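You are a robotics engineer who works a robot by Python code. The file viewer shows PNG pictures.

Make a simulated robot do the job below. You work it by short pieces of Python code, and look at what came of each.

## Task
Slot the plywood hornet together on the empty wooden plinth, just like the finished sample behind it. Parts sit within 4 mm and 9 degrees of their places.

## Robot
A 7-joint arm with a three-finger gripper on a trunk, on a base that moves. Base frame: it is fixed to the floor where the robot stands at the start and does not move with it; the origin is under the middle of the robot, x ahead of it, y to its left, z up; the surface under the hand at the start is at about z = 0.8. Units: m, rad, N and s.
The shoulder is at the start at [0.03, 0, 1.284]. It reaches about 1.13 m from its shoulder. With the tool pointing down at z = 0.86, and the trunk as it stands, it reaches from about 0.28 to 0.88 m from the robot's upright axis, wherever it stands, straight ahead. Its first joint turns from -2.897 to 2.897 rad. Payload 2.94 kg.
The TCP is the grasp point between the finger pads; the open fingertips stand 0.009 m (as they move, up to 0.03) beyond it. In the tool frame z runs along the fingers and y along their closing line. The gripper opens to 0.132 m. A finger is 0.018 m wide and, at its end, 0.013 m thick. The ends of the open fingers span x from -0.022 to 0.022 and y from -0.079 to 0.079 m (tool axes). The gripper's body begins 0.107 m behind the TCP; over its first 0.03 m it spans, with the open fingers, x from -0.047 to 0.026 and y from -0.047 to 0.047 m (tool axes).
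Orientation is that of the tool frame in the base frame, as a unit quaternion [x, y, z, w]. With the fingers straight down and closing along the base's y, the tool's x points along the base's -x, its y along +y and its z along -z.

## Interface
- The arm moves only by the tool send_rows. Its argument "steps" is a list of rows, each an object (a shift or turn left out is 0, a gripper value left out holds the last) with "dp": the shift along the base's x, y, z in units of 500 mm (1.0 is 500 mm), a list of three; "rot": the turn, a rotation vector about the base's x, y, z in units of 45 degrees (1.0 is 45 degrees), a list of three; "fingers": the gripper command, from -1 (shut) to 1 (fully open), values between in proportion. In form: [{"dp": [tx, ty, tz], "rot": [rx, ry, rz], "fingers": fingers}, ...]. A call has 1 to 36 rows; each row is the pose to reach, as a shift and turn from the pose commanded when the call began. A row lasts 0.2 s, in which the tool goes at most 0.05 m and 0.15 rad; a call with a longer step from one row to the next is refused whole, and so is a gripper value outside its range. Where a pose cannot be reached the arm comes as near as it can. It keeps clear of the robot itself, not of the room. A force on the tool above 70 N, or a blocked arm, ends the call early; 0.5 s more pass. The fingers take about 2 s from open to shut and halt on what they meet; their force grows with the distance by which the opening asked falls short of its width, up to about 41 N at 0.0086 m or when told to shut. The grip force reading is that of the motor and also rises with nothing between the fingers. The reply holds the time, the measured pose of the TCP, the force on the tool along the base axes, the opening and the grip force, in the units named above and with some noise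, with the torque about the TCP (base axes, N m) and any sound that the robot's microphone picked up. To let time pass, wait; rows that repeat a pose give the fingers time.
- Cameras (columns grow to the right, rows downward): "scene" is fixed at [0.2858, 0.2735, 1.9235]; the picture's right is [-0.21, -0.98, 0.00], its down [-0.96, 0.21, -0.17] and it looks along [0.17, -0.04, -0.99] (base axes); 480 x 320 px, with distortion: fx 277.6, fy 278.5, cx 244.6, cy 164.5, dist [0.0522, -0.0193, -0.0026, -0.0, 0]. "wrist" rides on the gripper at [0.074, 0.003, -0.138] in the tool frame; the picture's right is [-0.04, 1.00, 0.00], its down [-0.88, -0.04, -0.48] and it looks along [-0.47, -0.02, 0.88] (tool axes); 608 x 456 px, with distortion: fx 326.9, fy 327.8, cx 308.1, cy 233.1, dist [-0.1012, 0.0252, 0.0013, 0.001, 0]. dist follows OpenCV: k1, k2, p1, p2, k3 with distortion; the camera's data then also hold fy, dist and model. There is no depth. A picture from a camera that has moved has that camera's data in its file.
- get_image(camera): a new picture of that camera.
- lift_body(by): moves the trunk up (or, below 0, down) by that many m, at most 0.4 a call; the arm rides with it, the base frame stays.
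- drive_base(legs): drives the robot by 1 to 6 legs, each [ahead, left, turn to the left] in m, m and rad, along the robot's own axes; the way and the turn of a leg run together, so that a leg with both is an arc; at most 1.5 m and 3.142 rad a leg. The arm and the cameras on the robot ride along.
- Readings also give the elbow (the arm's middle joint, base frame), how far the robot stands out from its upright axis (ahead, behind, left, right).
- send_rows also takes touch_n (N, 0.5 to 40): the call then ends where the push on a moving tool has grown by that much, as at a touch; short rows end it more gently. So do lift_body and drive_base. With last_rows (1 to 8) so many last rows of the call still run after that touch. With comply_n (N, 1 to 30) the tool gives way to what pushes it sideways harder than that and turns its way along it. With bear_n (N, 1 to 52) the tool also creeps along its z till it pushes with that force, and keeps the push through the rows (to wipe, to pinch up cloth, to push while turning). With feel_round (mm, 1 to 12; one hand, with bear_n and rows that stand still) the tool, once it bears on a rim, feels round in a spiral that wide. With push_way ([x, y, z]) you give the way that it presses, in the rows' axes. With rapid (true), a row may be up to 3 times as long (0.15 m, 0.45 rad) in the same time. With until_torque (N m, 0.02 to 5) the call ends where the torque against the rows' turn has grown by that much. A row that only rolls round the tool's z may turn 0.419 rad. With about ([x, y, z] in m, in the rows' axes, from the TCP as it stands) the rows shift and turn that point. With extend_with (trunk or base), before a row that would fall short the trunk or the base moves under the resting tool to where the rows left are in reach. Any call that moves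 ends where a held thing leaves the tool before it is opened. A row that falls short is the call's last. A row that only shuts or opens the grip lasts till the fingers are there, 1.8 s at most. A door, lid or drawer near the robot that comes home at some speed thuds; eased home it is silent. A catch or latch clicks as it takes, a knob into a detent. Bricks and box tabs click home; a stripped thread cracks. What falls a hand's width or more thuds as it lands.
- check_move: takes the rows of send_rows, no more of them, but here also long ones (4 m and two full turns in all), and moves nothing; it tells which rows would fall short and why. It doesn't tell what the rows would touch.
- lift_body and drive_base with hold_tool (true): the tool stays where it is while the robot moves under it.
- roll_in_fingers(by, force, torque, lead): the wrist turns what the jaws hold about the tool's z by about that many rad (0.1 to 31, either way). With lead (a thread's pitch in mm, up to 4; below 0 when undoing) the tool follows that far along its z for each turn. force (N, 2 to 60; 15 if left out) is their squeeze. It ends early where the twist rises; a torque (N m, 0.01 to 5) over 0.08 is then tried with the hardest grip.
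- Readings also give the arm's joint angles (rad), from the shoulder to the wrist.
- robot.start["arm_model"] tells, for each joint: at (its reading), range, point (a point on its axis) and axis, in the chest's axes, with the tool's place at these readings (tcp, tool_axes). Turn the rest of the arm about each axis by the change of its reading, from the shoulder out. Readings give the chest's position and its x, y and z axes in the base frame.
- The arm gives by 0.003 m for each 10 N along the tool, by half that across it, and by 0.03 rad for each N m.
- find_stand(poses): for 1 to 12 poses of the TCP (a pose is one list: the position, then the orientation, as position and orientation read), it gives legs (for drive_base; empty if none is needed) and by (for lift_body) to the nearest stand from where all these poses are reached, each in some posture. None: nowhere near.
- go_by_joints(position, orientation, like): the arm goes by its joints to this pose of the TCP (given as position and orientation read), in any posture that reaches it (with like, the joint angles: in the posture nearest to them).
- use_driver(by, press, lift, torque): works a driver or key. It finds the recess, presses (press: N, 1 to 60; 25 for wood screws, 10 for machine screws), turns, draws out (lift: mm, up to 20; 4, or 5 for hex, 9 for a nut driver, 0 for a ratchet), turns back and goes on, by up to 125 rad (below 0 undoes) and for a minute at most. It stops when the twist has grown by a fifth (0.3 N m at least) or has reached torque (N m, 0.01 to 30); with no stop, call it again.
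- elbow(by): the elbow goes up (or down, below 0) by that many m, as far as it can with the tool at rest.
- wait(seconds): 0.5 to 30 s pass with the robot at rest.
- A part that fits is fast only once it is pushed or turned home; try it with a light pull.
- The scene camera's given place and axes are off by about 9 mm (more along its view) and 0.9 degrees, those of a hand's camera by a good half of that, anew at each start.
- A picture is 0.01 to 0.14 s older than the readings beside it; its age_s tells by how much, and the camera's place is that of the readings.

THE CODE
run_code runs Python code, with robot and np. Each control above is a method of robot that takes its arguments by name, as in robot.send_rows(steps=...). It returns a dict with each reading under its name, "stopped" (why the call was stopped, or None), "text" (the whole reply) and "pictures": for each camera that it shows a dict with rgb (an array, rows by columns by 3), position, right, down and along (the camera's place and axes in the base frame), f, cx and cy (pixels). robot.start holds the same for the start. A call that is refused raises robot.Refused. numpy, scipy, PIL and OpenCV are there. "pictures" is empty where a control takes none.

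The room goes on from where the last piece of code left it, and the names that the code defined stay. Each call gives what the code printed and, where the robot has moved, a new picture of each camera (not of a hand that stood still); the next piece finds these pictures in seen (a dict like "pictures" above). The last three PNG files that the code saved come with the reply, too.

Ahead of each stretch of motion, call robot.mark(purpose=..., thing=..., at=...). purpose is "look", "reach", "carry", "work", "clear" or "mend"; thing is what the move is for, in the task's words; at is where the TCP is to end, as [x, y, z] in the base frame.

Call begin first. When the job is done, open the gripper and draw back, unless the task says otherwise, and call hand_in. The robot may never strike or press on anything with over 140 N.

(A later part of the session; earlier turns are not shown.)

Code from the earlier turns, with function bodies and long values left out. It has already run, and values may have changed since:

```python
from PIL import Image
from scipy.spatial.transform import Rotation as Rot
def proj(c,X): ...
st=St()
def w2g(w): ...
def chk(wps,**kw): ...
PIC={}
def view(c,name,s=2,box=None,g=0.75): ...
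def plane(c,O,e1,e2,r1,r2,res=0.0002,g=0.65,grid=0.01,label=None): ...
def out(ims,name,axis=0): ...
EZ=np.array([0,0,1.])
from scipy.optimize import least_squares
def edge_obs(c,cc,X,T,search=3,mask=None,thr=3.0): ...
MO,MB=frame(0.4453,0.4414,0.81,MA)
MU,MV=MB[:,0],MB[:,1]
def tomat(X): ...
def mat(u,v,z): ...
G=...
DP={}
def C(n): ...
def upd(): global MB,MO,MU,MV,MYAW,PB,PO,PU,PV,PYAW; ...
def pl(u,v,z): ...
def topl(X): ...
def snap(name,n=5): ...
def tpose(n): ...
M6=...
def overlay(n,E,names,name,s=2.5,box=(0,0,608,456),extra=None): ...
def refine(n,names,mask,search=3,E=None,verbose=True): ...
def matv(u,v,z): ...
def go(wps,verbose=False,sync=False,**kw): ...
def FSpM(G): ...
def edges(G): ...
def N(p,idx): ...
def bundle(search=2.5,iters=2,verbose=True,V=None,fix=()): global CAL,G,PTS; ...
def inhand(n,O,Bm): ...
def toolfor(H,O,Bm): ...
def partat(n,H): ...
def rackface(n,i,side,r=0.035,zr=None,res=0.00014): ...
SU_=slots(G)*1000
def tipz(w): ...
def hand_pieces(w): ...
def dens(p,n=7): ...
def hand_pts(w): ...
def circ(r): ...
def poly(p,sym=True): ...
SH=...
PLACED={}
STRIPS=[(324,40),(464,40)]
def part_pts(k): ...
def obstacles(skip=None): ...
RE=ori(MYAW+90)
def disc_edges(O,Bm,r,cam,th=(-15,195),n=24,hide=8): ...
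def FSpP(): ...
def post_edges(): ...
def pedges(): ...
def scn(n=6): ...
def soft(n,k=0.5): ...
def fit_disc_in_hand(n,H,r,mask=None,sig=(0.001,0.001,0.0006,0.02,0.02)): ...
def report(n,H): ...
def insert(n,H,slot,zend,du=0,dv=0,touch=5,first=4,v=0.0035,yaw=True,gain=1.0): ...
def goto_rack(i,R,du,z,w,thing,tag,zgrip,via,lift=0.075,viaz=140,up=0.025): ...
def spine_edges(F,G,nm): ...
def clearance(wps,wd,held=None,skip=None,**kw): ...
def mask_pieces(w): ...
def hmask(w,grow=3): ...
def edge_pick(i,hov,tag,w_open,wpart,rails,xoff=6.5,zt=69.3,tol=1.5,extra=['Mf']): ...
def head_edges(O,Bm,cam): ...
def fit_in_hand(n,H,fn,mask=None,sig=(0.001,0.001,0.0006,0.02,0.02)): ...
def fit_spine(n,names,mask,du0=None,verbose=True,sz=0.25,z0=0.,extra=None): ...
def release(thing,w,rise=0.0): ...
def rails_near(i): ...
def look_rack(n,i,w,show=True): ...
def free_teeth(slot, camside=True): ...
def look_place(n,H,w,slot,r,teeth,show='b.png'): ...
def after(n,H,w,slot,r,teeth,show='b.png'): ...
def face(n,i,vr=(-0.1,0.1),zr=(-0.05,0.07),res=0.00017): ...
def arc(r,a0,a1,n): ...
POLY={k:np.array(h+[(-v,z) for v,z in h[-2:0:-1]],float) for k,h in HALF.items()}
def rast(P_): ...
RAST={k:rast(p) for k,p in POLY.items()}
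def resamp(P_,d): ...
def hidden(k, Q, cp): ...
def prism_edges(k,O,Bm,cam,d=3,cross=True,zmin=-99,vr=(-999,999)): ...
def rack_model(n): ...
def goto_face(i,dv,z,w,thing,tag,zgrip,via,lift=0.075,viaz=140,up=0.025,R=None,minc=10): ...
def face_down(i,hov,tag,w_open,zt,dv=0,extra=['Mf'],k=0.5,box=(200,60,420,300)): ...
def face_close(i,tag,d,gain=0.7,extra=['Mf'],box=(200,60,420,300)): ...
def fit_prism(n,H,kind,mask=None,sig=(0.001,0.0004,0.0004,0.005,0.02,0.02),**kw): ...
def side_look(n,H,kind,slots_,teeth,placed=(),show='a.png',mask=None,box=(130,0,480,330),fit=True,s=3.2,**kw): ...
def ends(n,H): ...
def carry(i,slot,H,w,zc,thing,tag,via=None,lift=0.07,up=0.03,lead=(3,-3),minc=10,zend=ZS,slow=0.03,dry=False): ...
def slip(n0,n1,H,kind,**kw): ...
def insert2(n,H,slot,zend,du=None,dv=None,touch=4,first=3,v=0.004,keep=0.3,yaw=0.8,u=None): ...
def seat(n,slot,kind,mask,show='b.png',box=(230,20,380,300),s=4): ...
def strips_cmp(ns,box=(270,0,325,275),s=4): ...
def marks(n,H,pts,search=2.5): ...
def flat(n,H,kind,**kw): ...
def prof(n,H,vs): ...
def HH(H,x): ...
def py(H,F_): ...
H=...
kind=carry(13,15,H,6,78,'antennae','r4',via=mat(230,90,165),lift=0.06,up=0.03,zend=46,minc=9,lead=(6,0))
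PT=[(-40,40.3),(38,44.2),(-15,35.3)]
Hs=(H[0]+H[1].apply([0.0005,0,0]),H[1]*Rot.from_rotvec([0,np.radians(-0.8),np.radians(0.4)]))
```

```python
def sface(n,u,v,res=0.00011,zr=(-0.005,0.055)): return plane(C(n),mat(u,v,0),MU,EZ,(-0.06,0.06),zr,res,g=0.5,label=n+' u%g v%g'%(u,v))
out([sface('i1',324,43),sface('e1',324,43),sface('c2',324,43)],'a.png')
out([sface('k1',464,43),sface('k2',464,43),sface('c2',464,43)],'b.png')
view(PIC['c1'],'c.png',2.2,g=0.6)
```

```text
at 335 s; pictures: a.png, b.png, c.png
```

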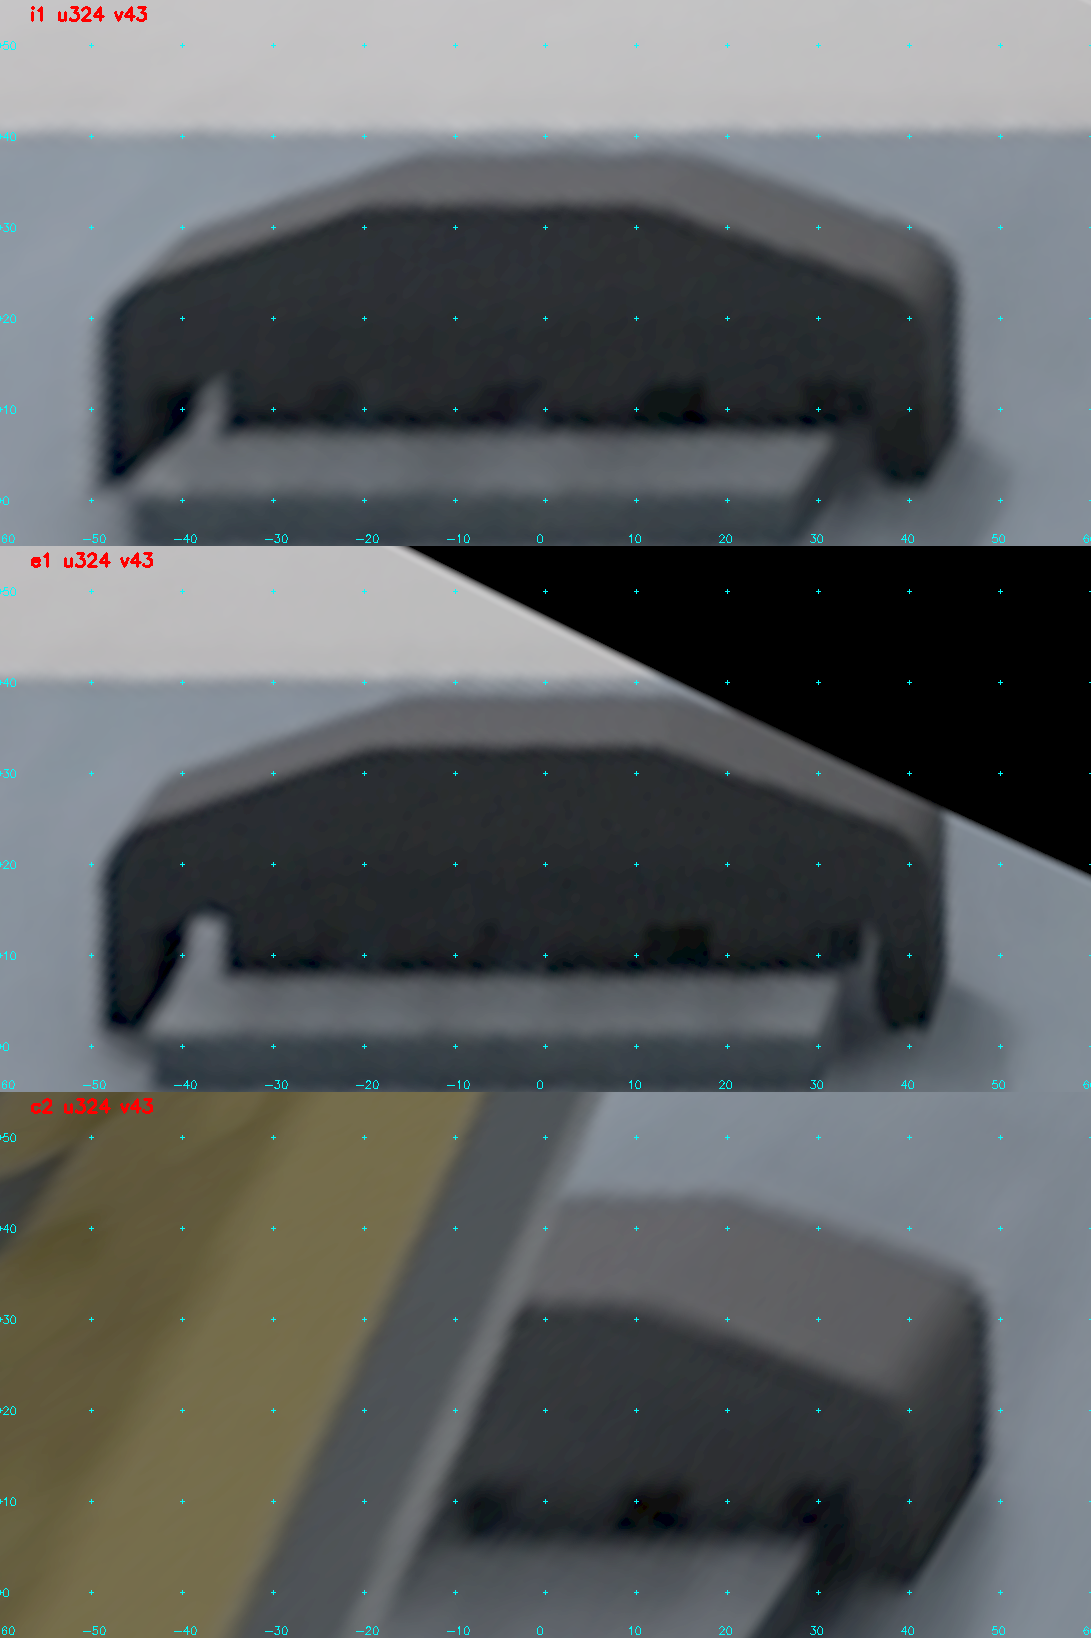

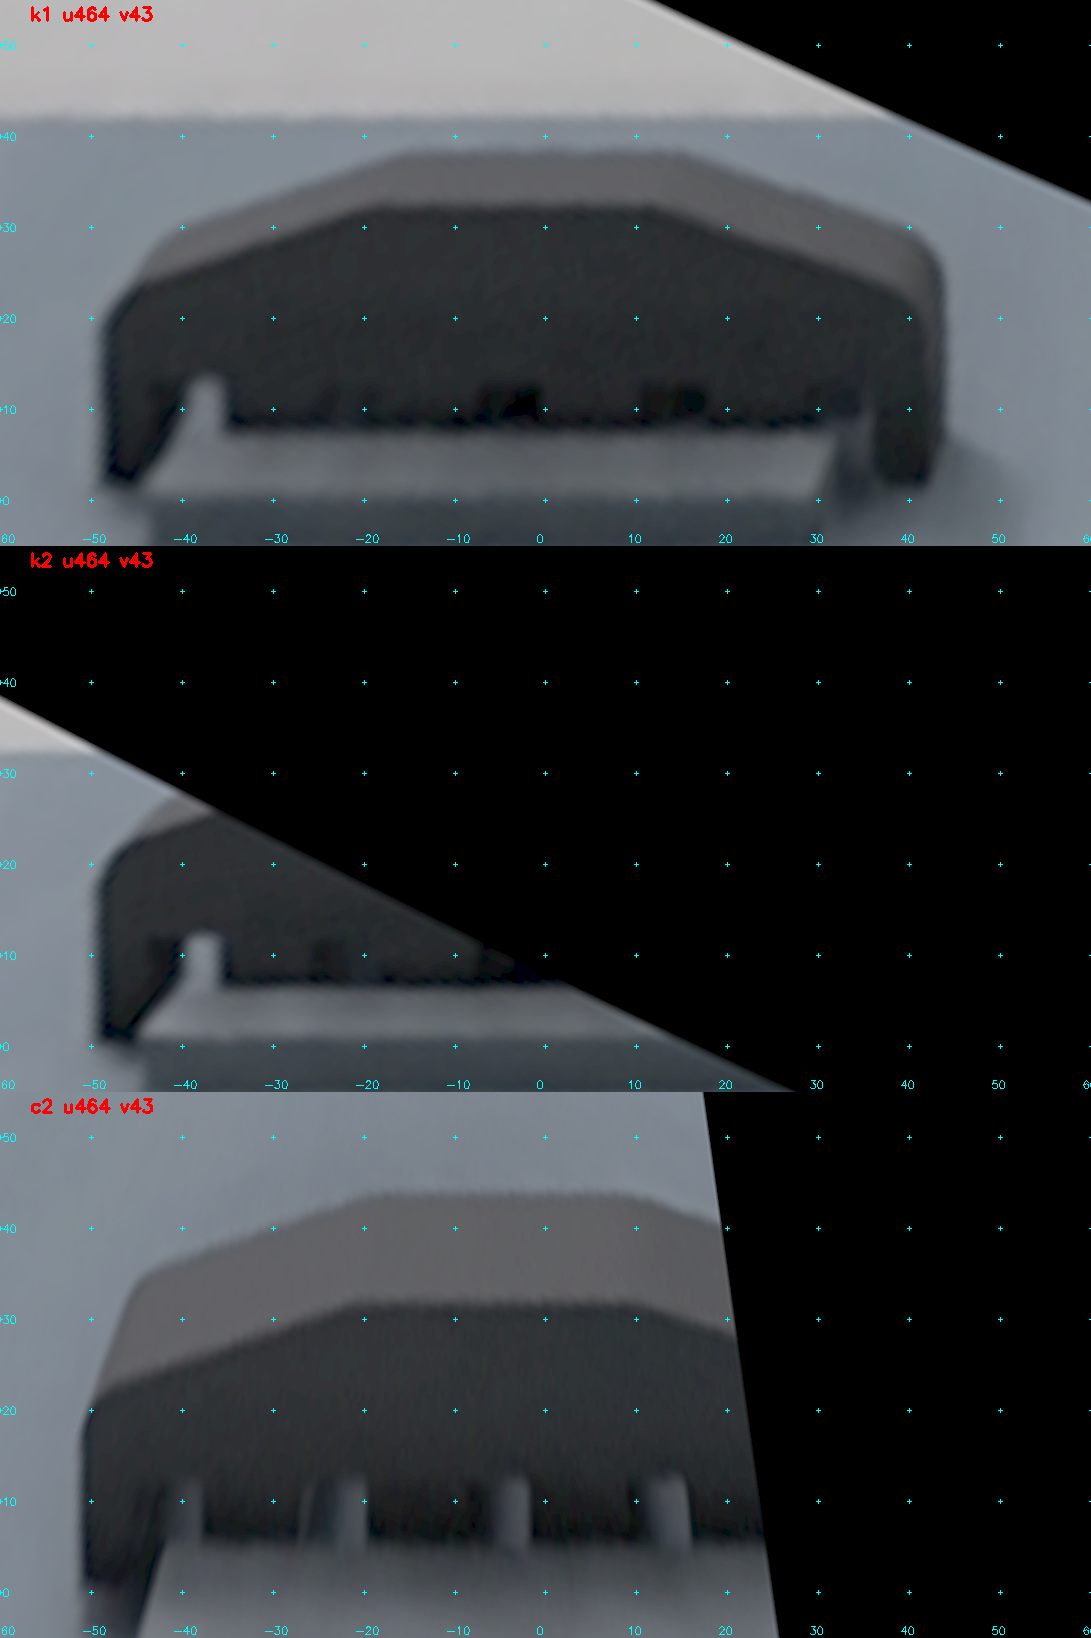

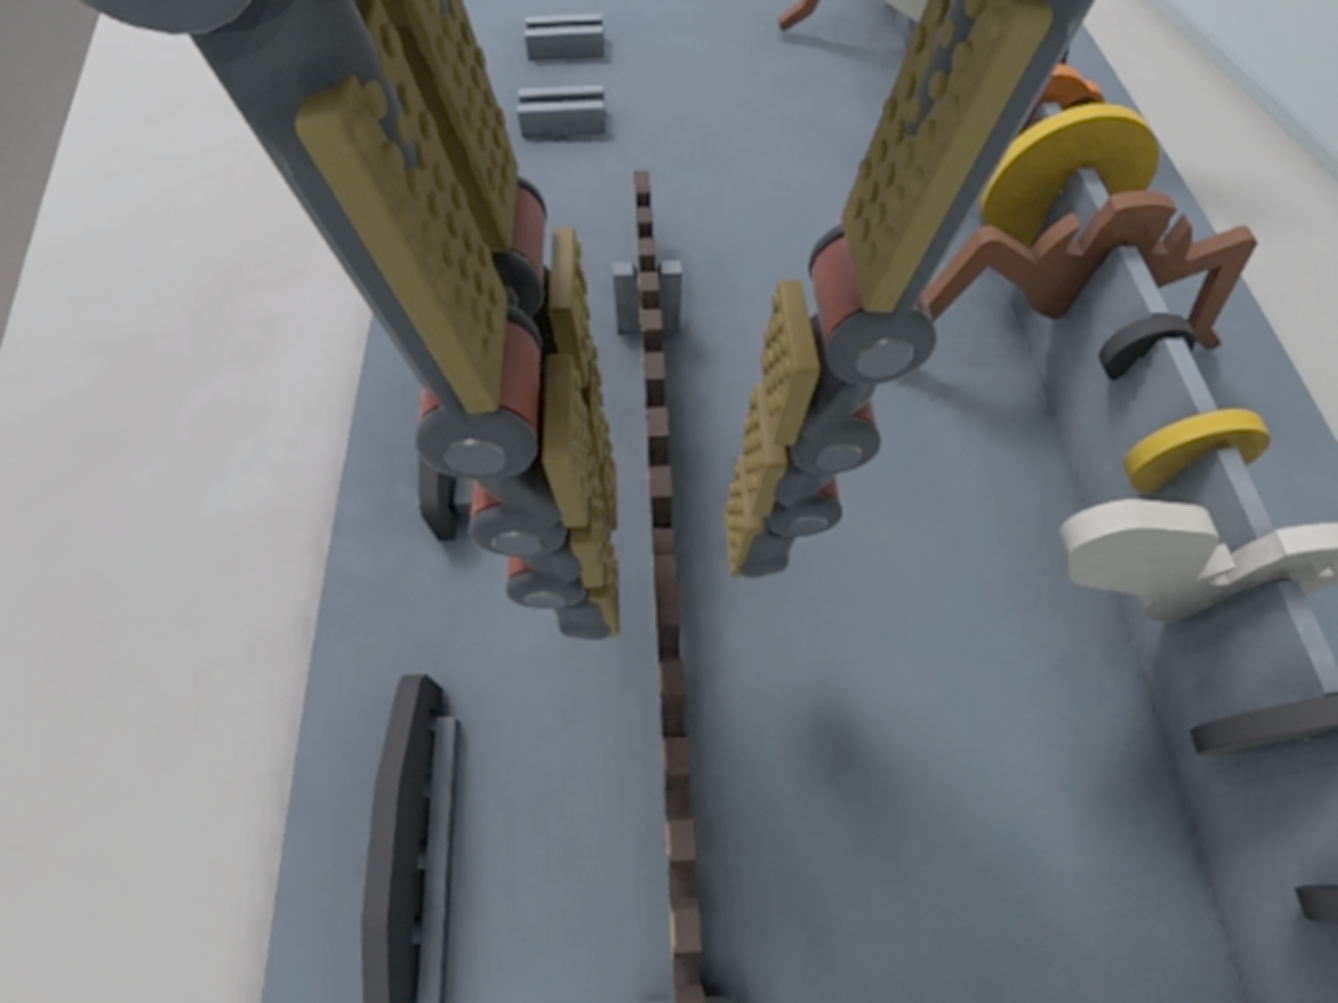

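```python
def strip_poly(h=30.5,f=15.5,sh=21.3,L=45.,sd=11.):
    hf=[(0,h),(f,h),(L-2.6,sh),(L-0.7,sh-1.5),(L,sh-3.7),(L,1.0),(L-1,0)]
    for c in (36,18): hf+=[(c+4.6,0),(c+3.17,1.5),(c+3.17,sd),(c-3.17,sd),(c-3.17,1.5),(c-4.6,0)]
    hf+=[(4.6,0),(3.17,1.5),(3.17,sd),(0,sd)]
    return np.array(hf+[(-v,z) for v,z in hf[-2:0:-1]],float)
def setstrip(*a):
    POLY['strip']=strip_poly(*a); RAST['strip']=rast(POLY['strip']); SH['strip']=np.concatenate([resamp(POLY['strip'],3)[0],POLY['strip']])
setstrip()
Q90=Rot.from_euler('z',-90,degrees=True).as_matrix()   # part x -> -v, part y -> +u
def sframe(x,F,Bm): return F(*x[:3]),Bm@Rot.from_euler('z',x[3],degrees=True).as_matrix()@Q90
HW={'i1':60,'e1':40,'c1':28,'c2':28,'k1':70,'k2':70,'mat2':132,'w0':132}
HW={n:int(round(PIC[n]['r']['grip_width']*1000)) if 'r' in PIC[n] and 'grip_width' in PIC[n]['r'] else w for n,w in HW.items()}; print(HW)
VIEWS=[(0,'i1'),(0,'e1'),(0,'c1'),(0,'c2'),(0,'mat2'),(1,'k1'),(1,'k2'),(1,'c1'),(1,'c2')]
x=np.array([320,41,0,0, 460,41,0,0, 30.5,15.5,21.3,45.])
def outer(sp):
    P_=strip_poly(*sp); idx=[1,2,3,4,5]; return P_
for it,sr in enumerate((5,3,2,1.5,1.5)):
    setstrip(*x[8:]); obs=[]
    for j,n in VIEWS:
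        O,Bm=sframe(x[4*j:4*j+4],mat,MB); X,T=prism_edges('strip',O,Bm,C(n)['position'],d=3,cross=False); L=(X-O)@Bm*1000
        k=(L[:,2]>13)|(np.abs(L[:,1])>44); X,T,L=X[k],T[k],L[k]
        uv,nn,ok=edge_obs(PIC[n],C(n),X,T,search=sr,mask=hmask(HW[n]),thr=3); obs.append((j,n,L[ok],uv[ok],nn[ok]))
    x0=x.copy()
    def deform(L,x):
        a=np.abs(L[:,1]); z=L[:,2].copy(); top0=np.interp(a,[0,x0[9],x0[11]-2.6],[x0[8],x0[8],x0[10]]); a2=np.interp(a,[0,x0[9],x0[11]],[0,x[9],x[11]])
        dz=np.interp(a,[0,x0[9],x0[11]-2.6],[x[8]-x0[8],x[8]-x0[8],x[10]-x0[10]])*(z>13)
        return np.c_[L[:,0],np.sign(L[:,1])*a2,z+dz]/1000
    def res(x):
        o=[]
        for j,n,L,uv,nn in obs:
            O,Bm=sframe(x[4*j:4*j+4],mat,MB); e=((proj(C(n),deform(L,x)@Bm.T+O)-uv)*nn).sum(1)/0.4; o.append(e/(1+e*e/4)**.3)
        return np.r_[np.concatenate(o),x[2]/0.01,x[6]/0.01]
    sol=least_squares(res,x); x=sol.x; print(x.round(2),len(sol.fun),np.sqrt(np.mean(sol.fun**2)).round(2))
setstrip(*x[8:]); SP=[x[:4].copy(),x[4:8].copy()]; SPAR=x[8:].copy()
ims=[]
for j,n in [(0,'i1'),(1,'k1'),(1,'c2')]:
    O,Bm=sframe(SP[j],mat,MB); E={'d':prism_edges('strip',O,Bm,C(n)['position'],d=2)}; c0=proj(C(n),O[None]+[0,0,0.015])[0].astype(int); a=int(np.clip(c0[0]-40,0,528)); b=int(np.clip(c0[1]-80,0,296))
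    ims.append(overlay(n,E,['d'],None,6,(a,b,a+80,b+160)))
out(ims,'a.png',1)
```

```text
{'i1': 60, 'e1': 46, 'c1': 26, 'c2': 6, 'k1': 70, 'k2': 70, 'mat2': 132, 'w0': 132}
[320.21  40.07   0.     0.4  460.12  40.1   -0.     0.03  32.64  15.95
  23.18  45.81] 489 1.51
[320.14  40.05   0.     0.35 460.06  40.15  -0.     0.05  32.77  15.67
  23.27  45.74] 495 1.35
[320.14  40.08   0.     0.29 460.09  40.11  -0.     0.05  32.64  15.87
  23.3   45.65] 471 1.08
[320.25  40.1    0.     0.28 460.12  40.11  -0.     0.03  32.63  16.07
  23.29  45.68] 463 0.96
[320.24  40.09   0.     0.27 460.12  40.1   -0.     0.04  32.62  16.11
  23.27  45.69] 460 0.95
at 335 s; pictures: a.png
```

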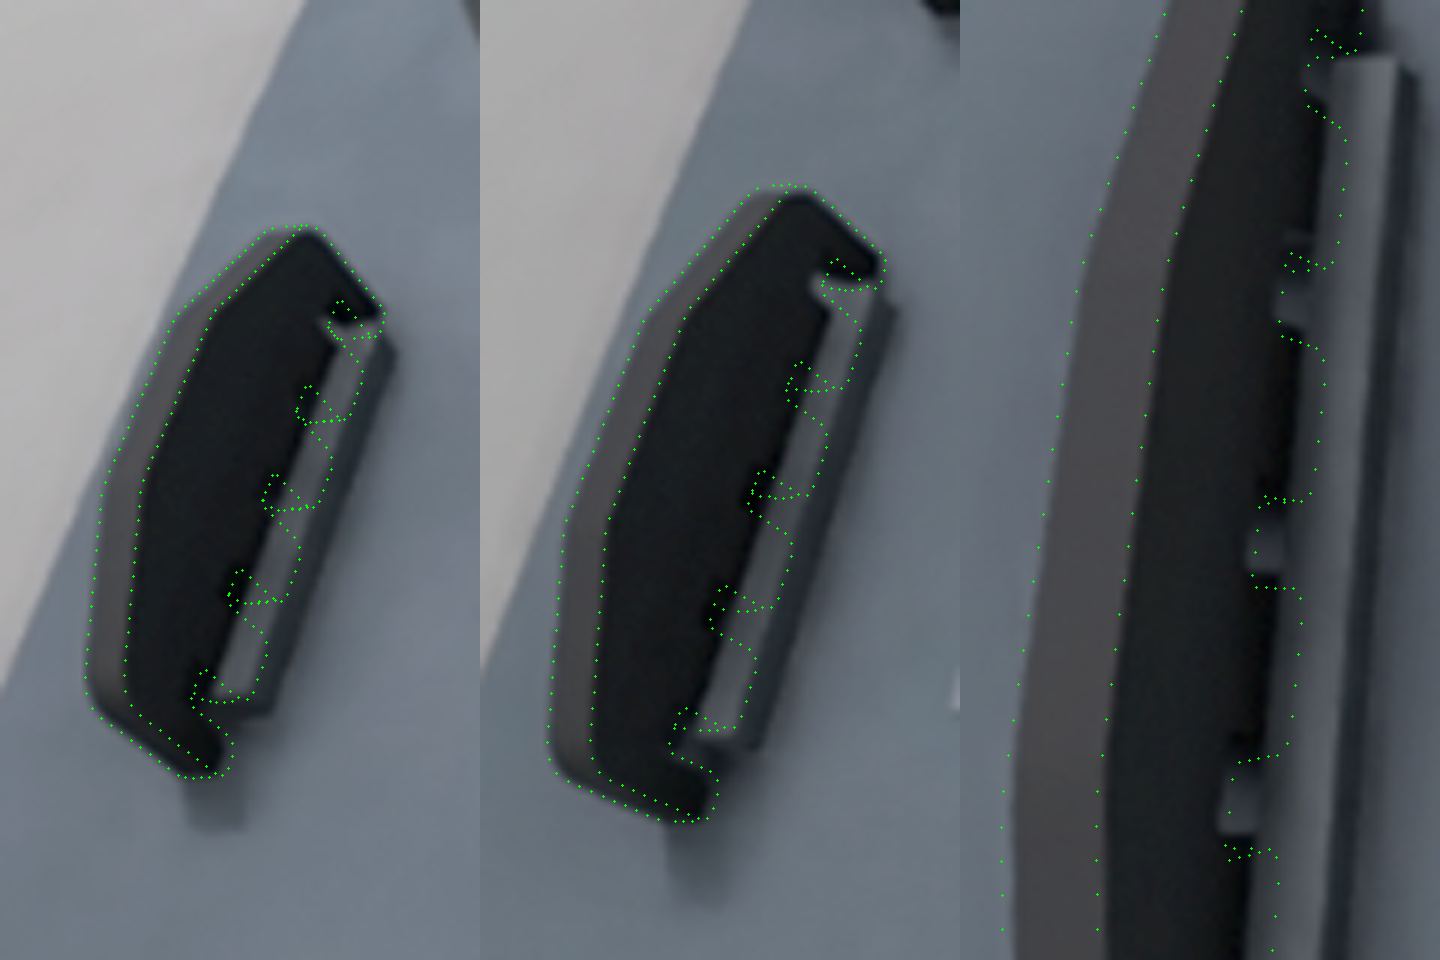

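```python
a=G['sa']; SB=np.array([[np.sin(a),np.cos(a),0],[-np.cos(a),np.sin(a),0],[0,0,1]]).T; print(np.round(PB,3),np.round(SB,3))
def sa_(u,v,z): return np.array([G['sx'],G['sy'],G['pz']])+SB@np.array([u,v,z])/1000
print(pl(0,0,0),G['px'],G['py'])
ims=[]
for n in ('s1','s2'):
    E={}; cam=C(n)['position']
    for s in (-1,1): E['s%d'%s]=prism_edges('strip',*sframe([61,14.5*s,46.7+25-32.6,0],sa_,SB),cam,d=3,zmin=15)
    for j,k in ((9,'legs'),(10,'wingS'),(11,'legs'),(12,'wingL'),(13,'legs')): E['p%d'%j]=prism_edges(k,sa_(SU_[j-1],0,46.7),SB,cam,d=4,zmin=15,vr=(-25,25))
    c0=proj(C(n),sa_(61,0,65)[None])[0].astype(int); ims.append(overlay(n,E,list(E),None,8,(c0[0]-70,c0[1]-45,c0[0]+70,c0[1]+45)))
out(ims,'a.png')
out([plane(C(n),sa_(61,-17.5,46.7),SB[:,0],EZ,(-0.06,0.06),(-0.015,0.04),0.00011,g=0.5,label=n) for n in ('s1','s2')],'b.png')
```

```text
[[ 0.335  0.942  0.   ]
 [-0.942  0.335  0.   ]
 [ 0.     0.     1.   ]] [[ 0.342 -0.94   0.   ]
 [ 0.94   0.342  0.   ]
 [ 0.     0.     1.   ]]
[0.36476692 0.61925965 0.82507611] 0.3647669172734261 0.6192596524214413
at 335 s; pictures: a.png, b.png
```

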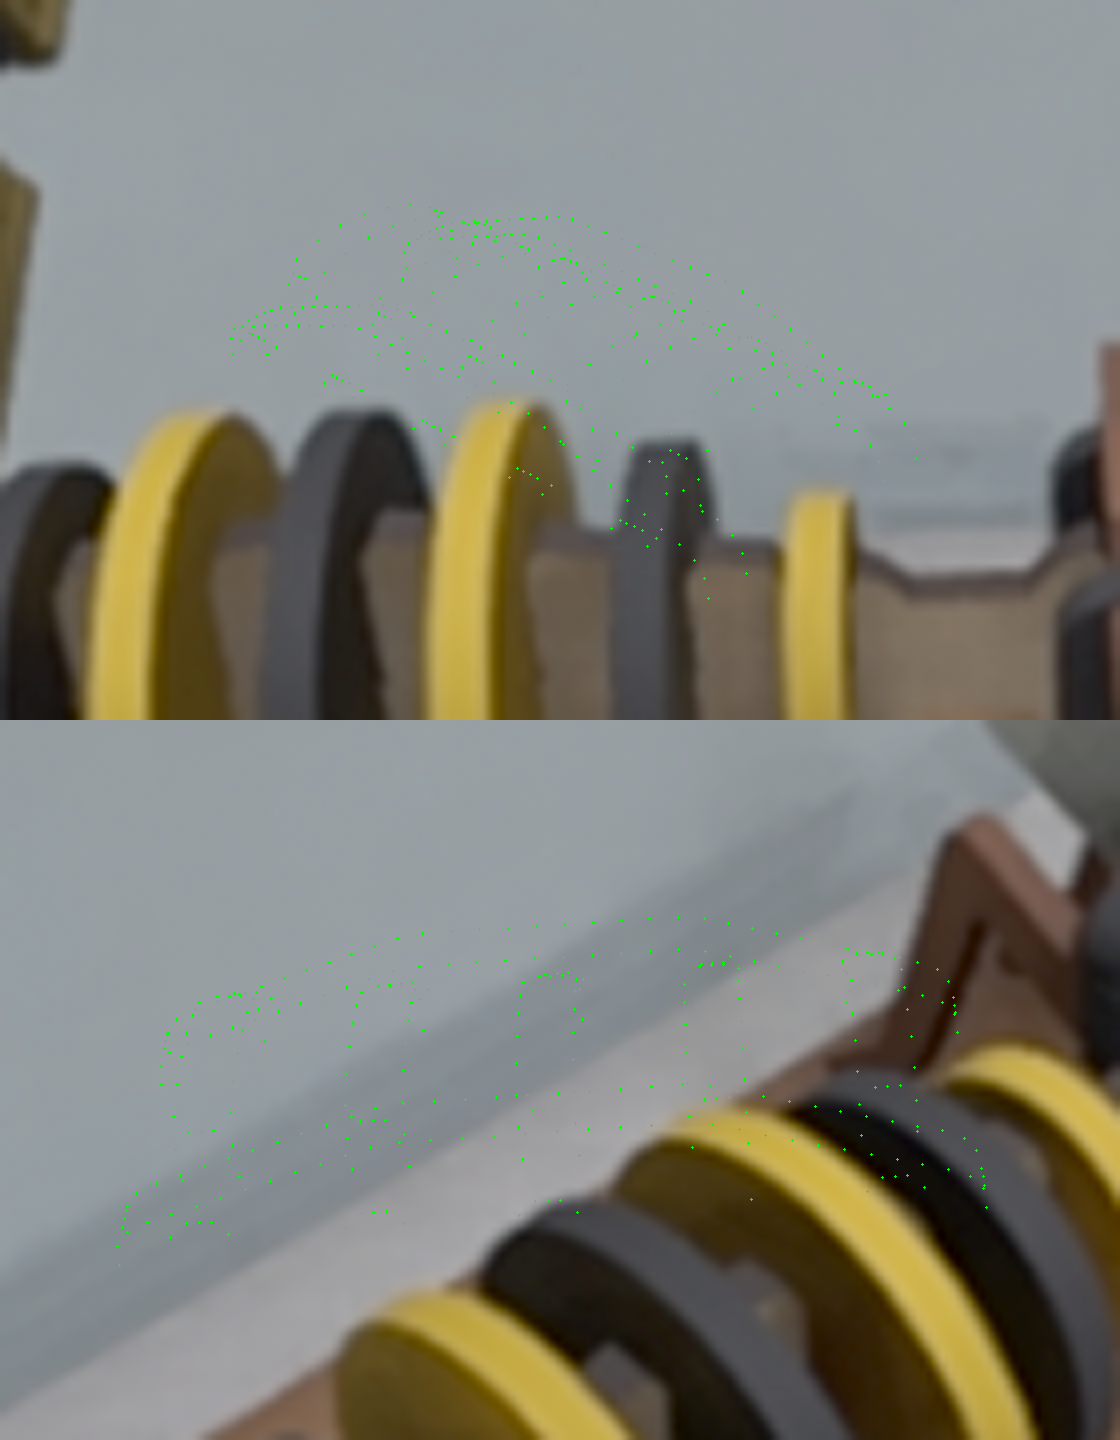

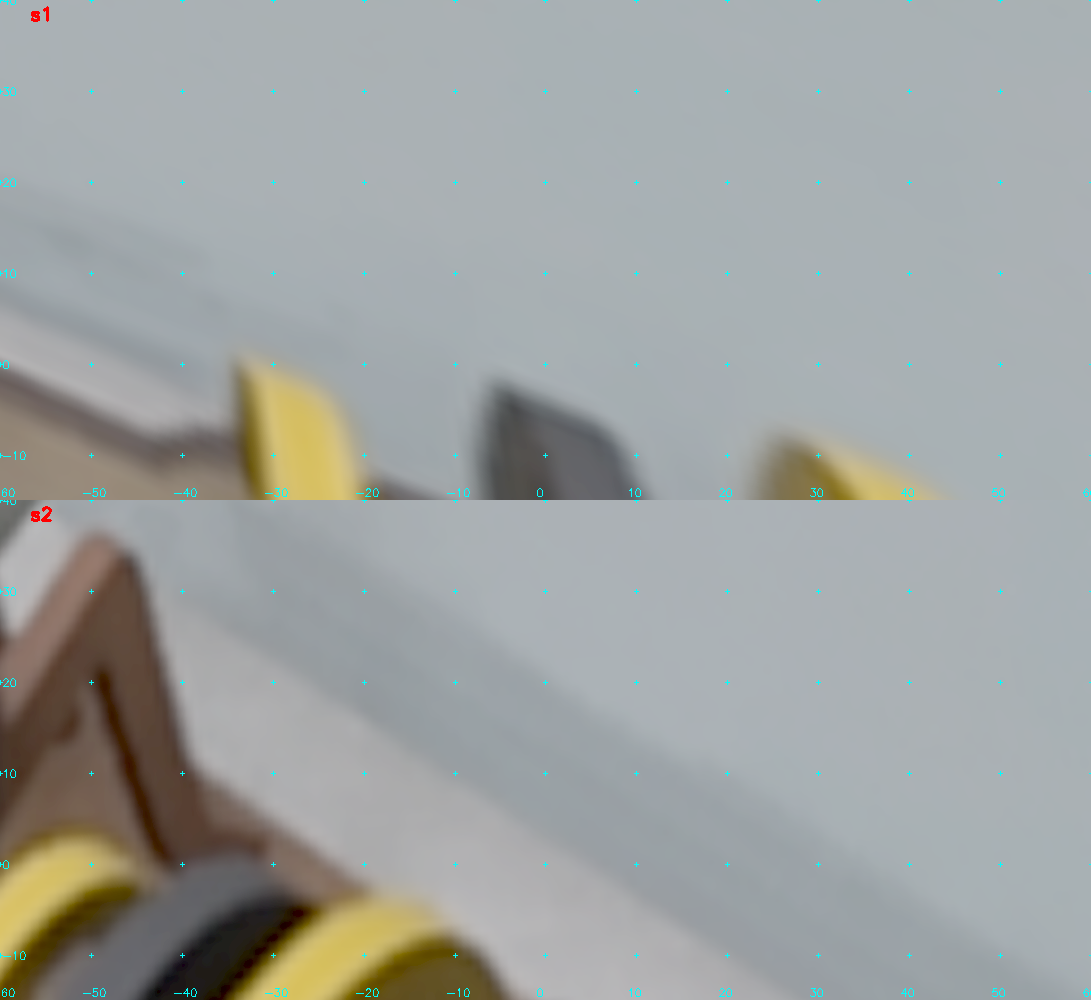

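```python
SB=SB.T
ims=[]
for n in ('s1','s2'):
    E={}; cam=C(n)['position']
    for s in (-1,1): E['s%d'%s]=prism_edges('strip',*sframe([61,14.5*s,46.7+25-32.6,0],sa_,SB),cam,d=3,zmin=15)
    for j,k in ((9,'legs'),(10,'wingS'),(11,'legs'),(12,'wingL'),(13,'legs')): E['p%d'%j]=prism_edges(k,sa_(SU_[j-1],0,46.7),SB,cam,d=4,zmin=15,vr=(-25,25))
    c0=proj(C(n),sa_(61,0,65)[None])[0].astype(int); ims.append(overlay(n,E,list(E),None,8,(c0[0]-70,c0[1]-45,c0[0]+70,c0[1]+45)))
out(ims,'a.png')
out([plane(C(n),sa_(61,-17.5,46.7),SB[:,0],EZ,(-0.06,0.06),(-0.015,0.04),0.00011,g=0.5,label=n) for n in ('s1','s2')],'b.png')
```

```text
at 335 s; pictures: a.png, b.png
```

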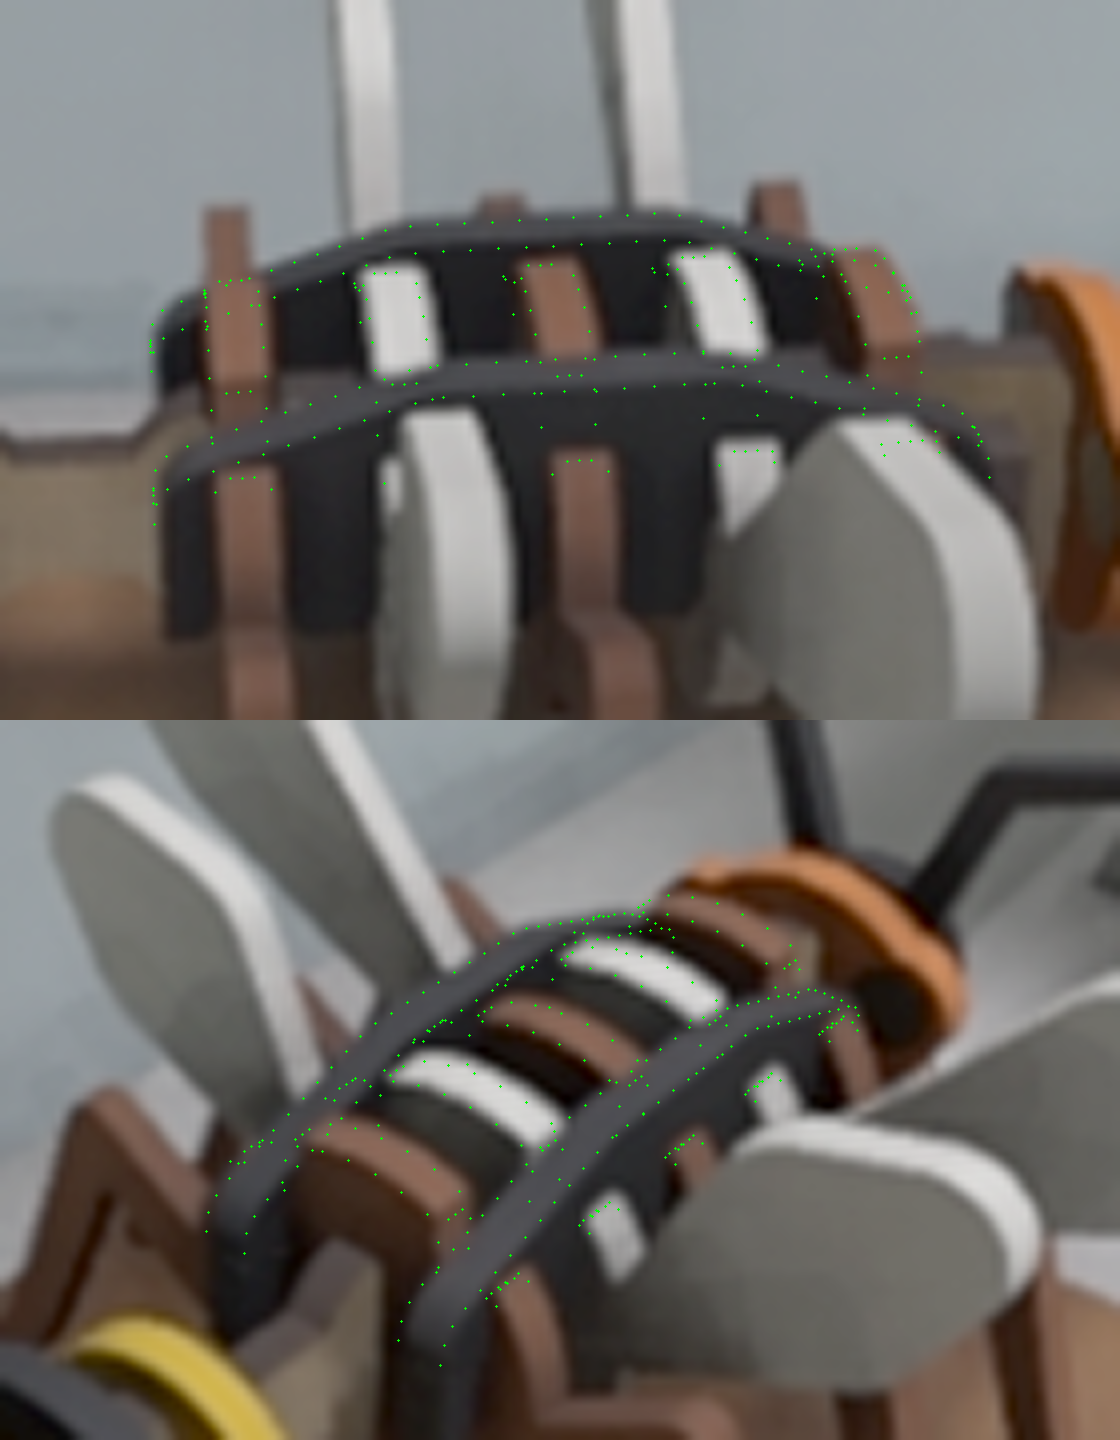

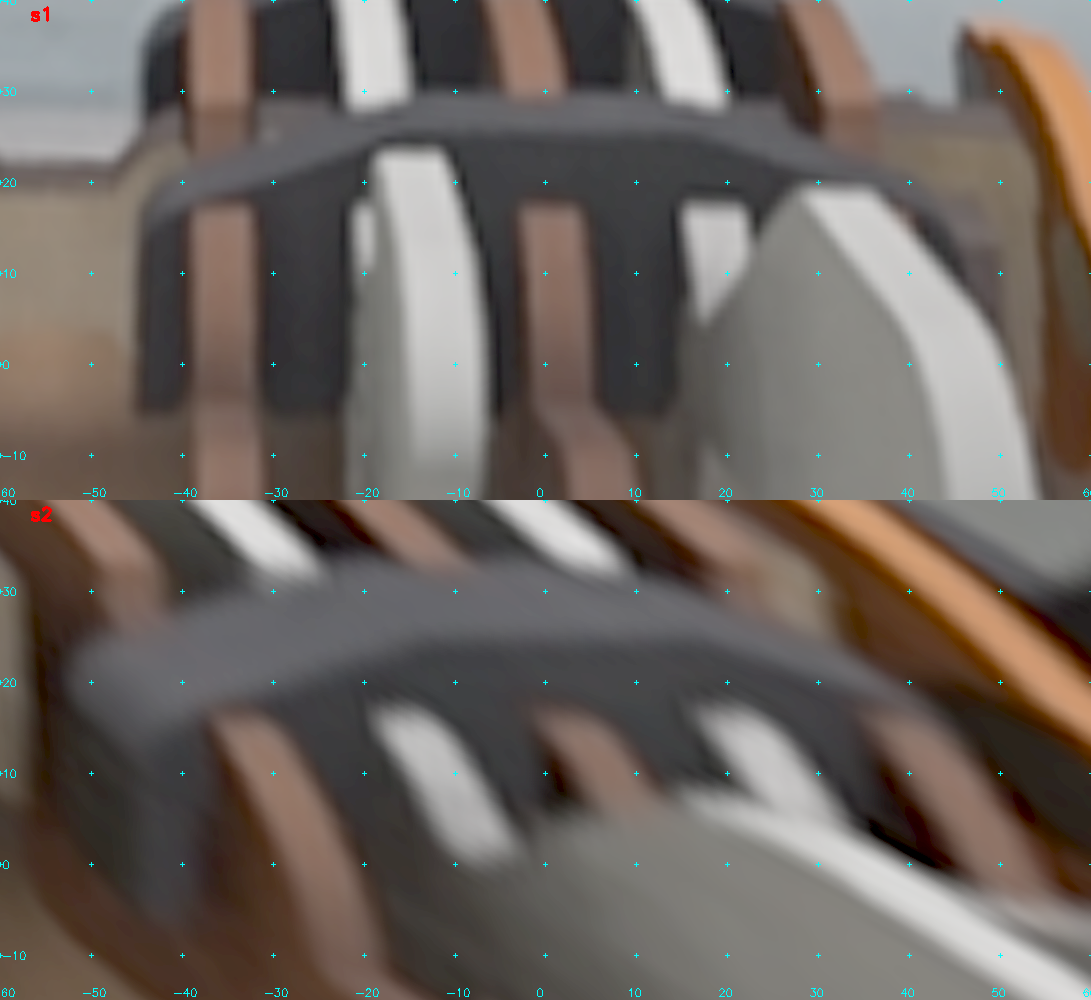

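```python
def strip_poly(h=32.4,f=16.,sh=23.2,L=45.3,sd=12.6,b=2.):
    hf=[(0,h),(f,h),(L-2.6,sh),(L-0.7,sh-1.5),(L,sh-3.7),(L,b+1.0),(L-1,b)]
    for c in (36,18): hf+=[(c+4.6,b),(c+3.17,b+1.5),(c+3.17,sd),(c-3.17,sd),(c-3.17,b+1.5),(c-4.6,b)]
    hf+=[(4.6,b),(3.17,b+1.5),(3.17,sd),(0,sd)]
    return np.array(hf+[(-v,z) for v,z in hf[-2:0:-1]],float)
setstrip(); STRIPS[:]=[(320.2,40.1),(460.1,40.1)]; ZSTRIP=46.7+25-32.4
PLACED[15]=kind
release('antennae',13)
snap('r6'); side_look('r6',None,kind,[],[],placed=[9,10,11,12,13],mask=hmask(14),show=None); seat('r6',15,'ant',hmask(14),box=(230,90,380,310))
def goto_strip(j,du,tag,thing,lift,via,z=72,w=20,up=0.02):
    u,v=STRIPS[j]; p0=st.p.copy(); tgt=mat(u+du,v,z)
    wp=[(p0+[0,0,lift],None,None),(via,Rot.from_rotvec((RE*st.R.inv()).as_rotvec()*0.6)*st.R,w2g(w/1000)),(tgt+[0,0,up]+matv(-12,0,0),RE,None),(tgt,None,None)]
    kw=dict(blend=[0.03,0.1,0.02],v=[0.03,0.046,0.044,0.012],w=0.14); cl=clearance(wp,w,**kw); print(cl); assert min(cl[4:-3])>12
    rr=chk(wp,**kw); assert 'every row is in reach' in rr['text']
    robot.mark(purpose='reach',thing=thing,at=mat(u+du,v,52.4).tolist())
    r=go(wp,**kw); snap(tag); return r
goto_strip(0,0,'t1','first black thorax strip',0.065,mat(170,10,130))
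E=edges(G); refine('t1',['Mn','Ml'],hmask(20),E=E); print(tomat(tpose('t1')[0]))
E['d']=prism_edges('strip',*sframe(SP[0],mat,MB),C('t1')['position']); overlay('t1',E,['Mn','Ml','d'],'a.png',2.2)
```

```text
t 335.5 n 1 p [0.4199 0.4894 0.9207] F [0.4, 0.3, 0.1] T [0.0, -0.04, -0.01] w 0.0128 gf 0.1 | err mm [-0.2  0.3 -0.8] deg [-0.24 -0.02 -0.13] ['mean force: [-0.21, -0.44, -0.23]']
refine r6 56 rms px 0.24 [-0.03  0.08  0.02] [-0.62 -0.25 -0.17]
r6 spine shift [0.37 0.3  0.86] inliers 370 of 555 772
slot 15 off mm [-0.17  0.02  1.25] deg [ 0.13 -0.27 -0.07] 160
[5, 7, 21, 37, 44, 67, 94, 120, 104, 74, 51, 39, 31, 25, 19, 15, 14]
17 every row is in reach
t 339.4 n 17 p [0.5328 0.1307 0.8805] F [0.4, 0.6, -0.7] T [0.0, 0.01, 0.0] w 0.02 gf 0.0 | err mm [-2.1 -1.4 -0. ] deg [-0.09  0.27 -0.03] 
refine t1 31 rms px 0.17 [ 0.02 -0.11 -0.09] [ 1.03  0.2  -0.11]
[321.2  39.2  71.9]
at 339 s; pictures: scene, wrist, b.png, a.png
```

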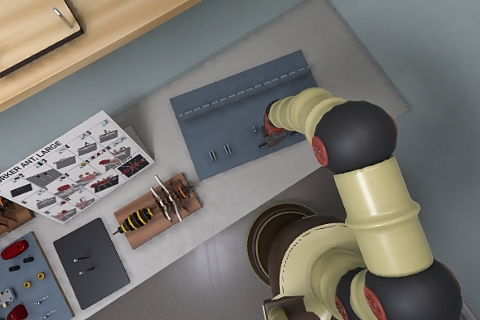

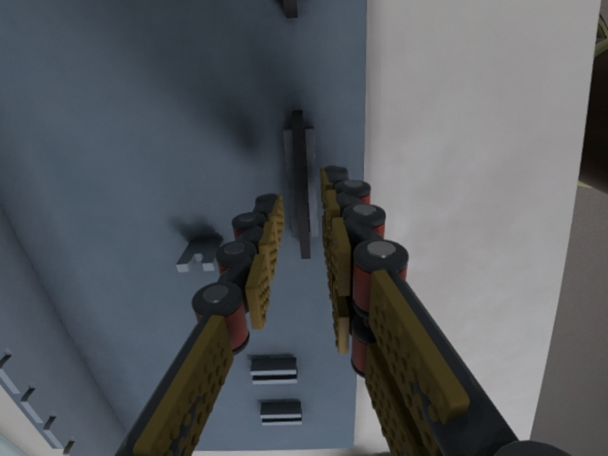

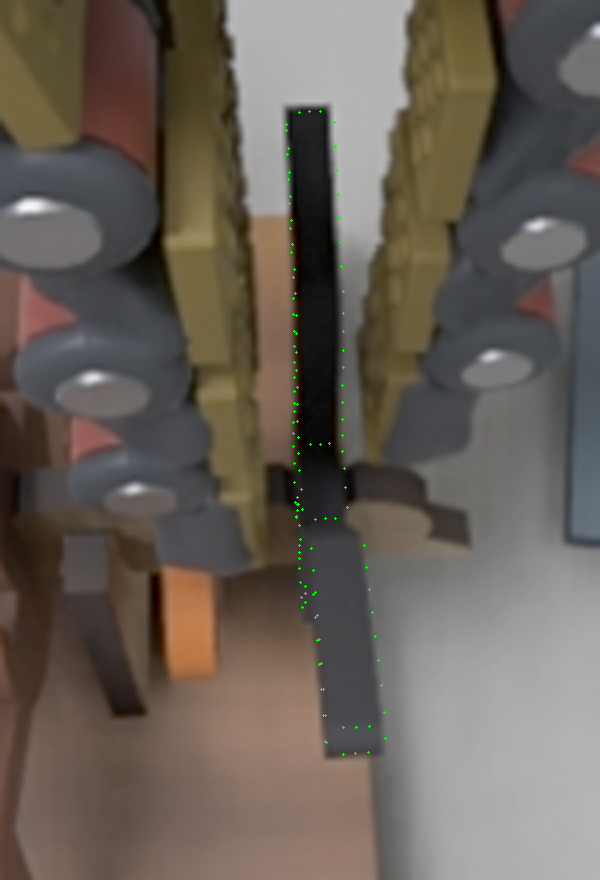

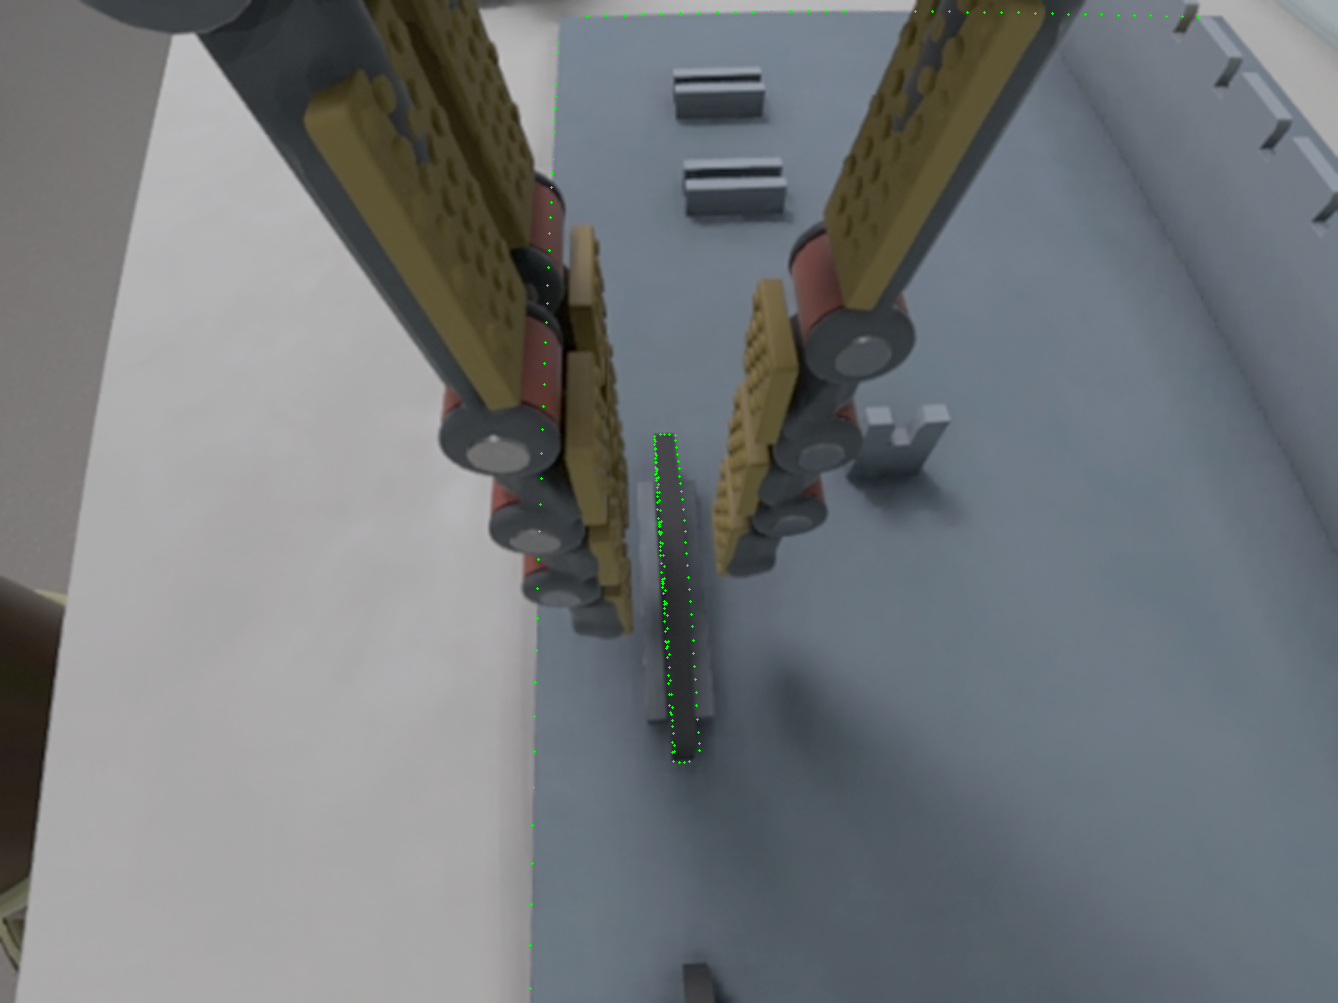

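```python
def strip_view(n,j,mask,show,prev=None,box=(240,70,380,310)):
    if prev: DP[n]=DP[prev].copy()
    E=edges(G); E['d']=prism_edges('strip',*sframe(SP[j],mat,MB),C(n)['position'],zmin=14); nm=['Mn','Ml','d']
    refine(n,nm,mask,E=E); got=tomat(tpose(n)[0]); print('tcp',got)
    if show: overlay(n,E,nm,show,4,box)
    return got
def strip_pick(j,hov,tag,du=0,zt=52.3,k=0.3):
    strip_view(hov,j,hmask(20),None); soft(hov,k); u,v=STRIPS[j]; want=np.array([u+du,v,zt])
    r=go([(mat(*want),RE,None)],v=0.008,touch_n=6); snap(tag+'2'); d=strip_view(tag+'2',j,hmask(20),'a.png',hov)-want; print(d)
    if r['stopped'] or np.abs(d).max()>2.2: return None
    c=d*[0,0.8,0.8]; c[np.abs(c)<0.4]=0
    r=go([(st.p-matv(*c),None,-1.)],ease=False)
    if r['grip_width']>0.008 or r['grasp_force']<20: r=go([(None,None,-1.)],ease=False)
    snap(tag+'3'); strip_view(tag+'3',j,M6,'b.png',tag+'2'); H=inhand(tag+'3',*sframe(SP[j],mat,MB)); print('H',(H[0]*1000).round(2)); return H
H=strip_pick(0,'t1','t')
```

```text
refine t1 71 rms px 0.34 [-0.02 -0.12 -0.08] [ 1.33 -0.32  0.46]
tcp [321.9  39.4  72.4]
t 341.1 n 5 p [0.5341 0.1323 0.8606] F [-0.7, -0.7, -0.3] T [-0.02, -0.02, 0.02] w 0.02 gf 0.1 | err mm [-0.9  0.1 -0.2] deg [-0.06  0.22 -0.06] 
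refine t2 50 rms px 0.34 [-0.08 -0.05 -0.08] [ 1.32 -0.32 -0.12]
tcp [320.7  40.7  51.8]
[ 0.5  0.6 -0.5]
t 342.3 n 1 p [0.5337 0.1327 0.8605] F [0.1, 0.9, 1.2] T [-0.04, 0.02, -0.01] w 0.0061 gf 40.4 | err mm [-0.8  0.7 -0.7] deg [ 0.34  0.18 -0.1 ] 
refine t3 22 rms px 0.33 [-0.01 -0.06 -0.07] [ 1.3  -0.04  0.76]
tcp [319.7  40.4  52.7]
H [ 0.84  0.29 52.71]
at 342 s; pictures: scene, wrist, a.png, b.png
```

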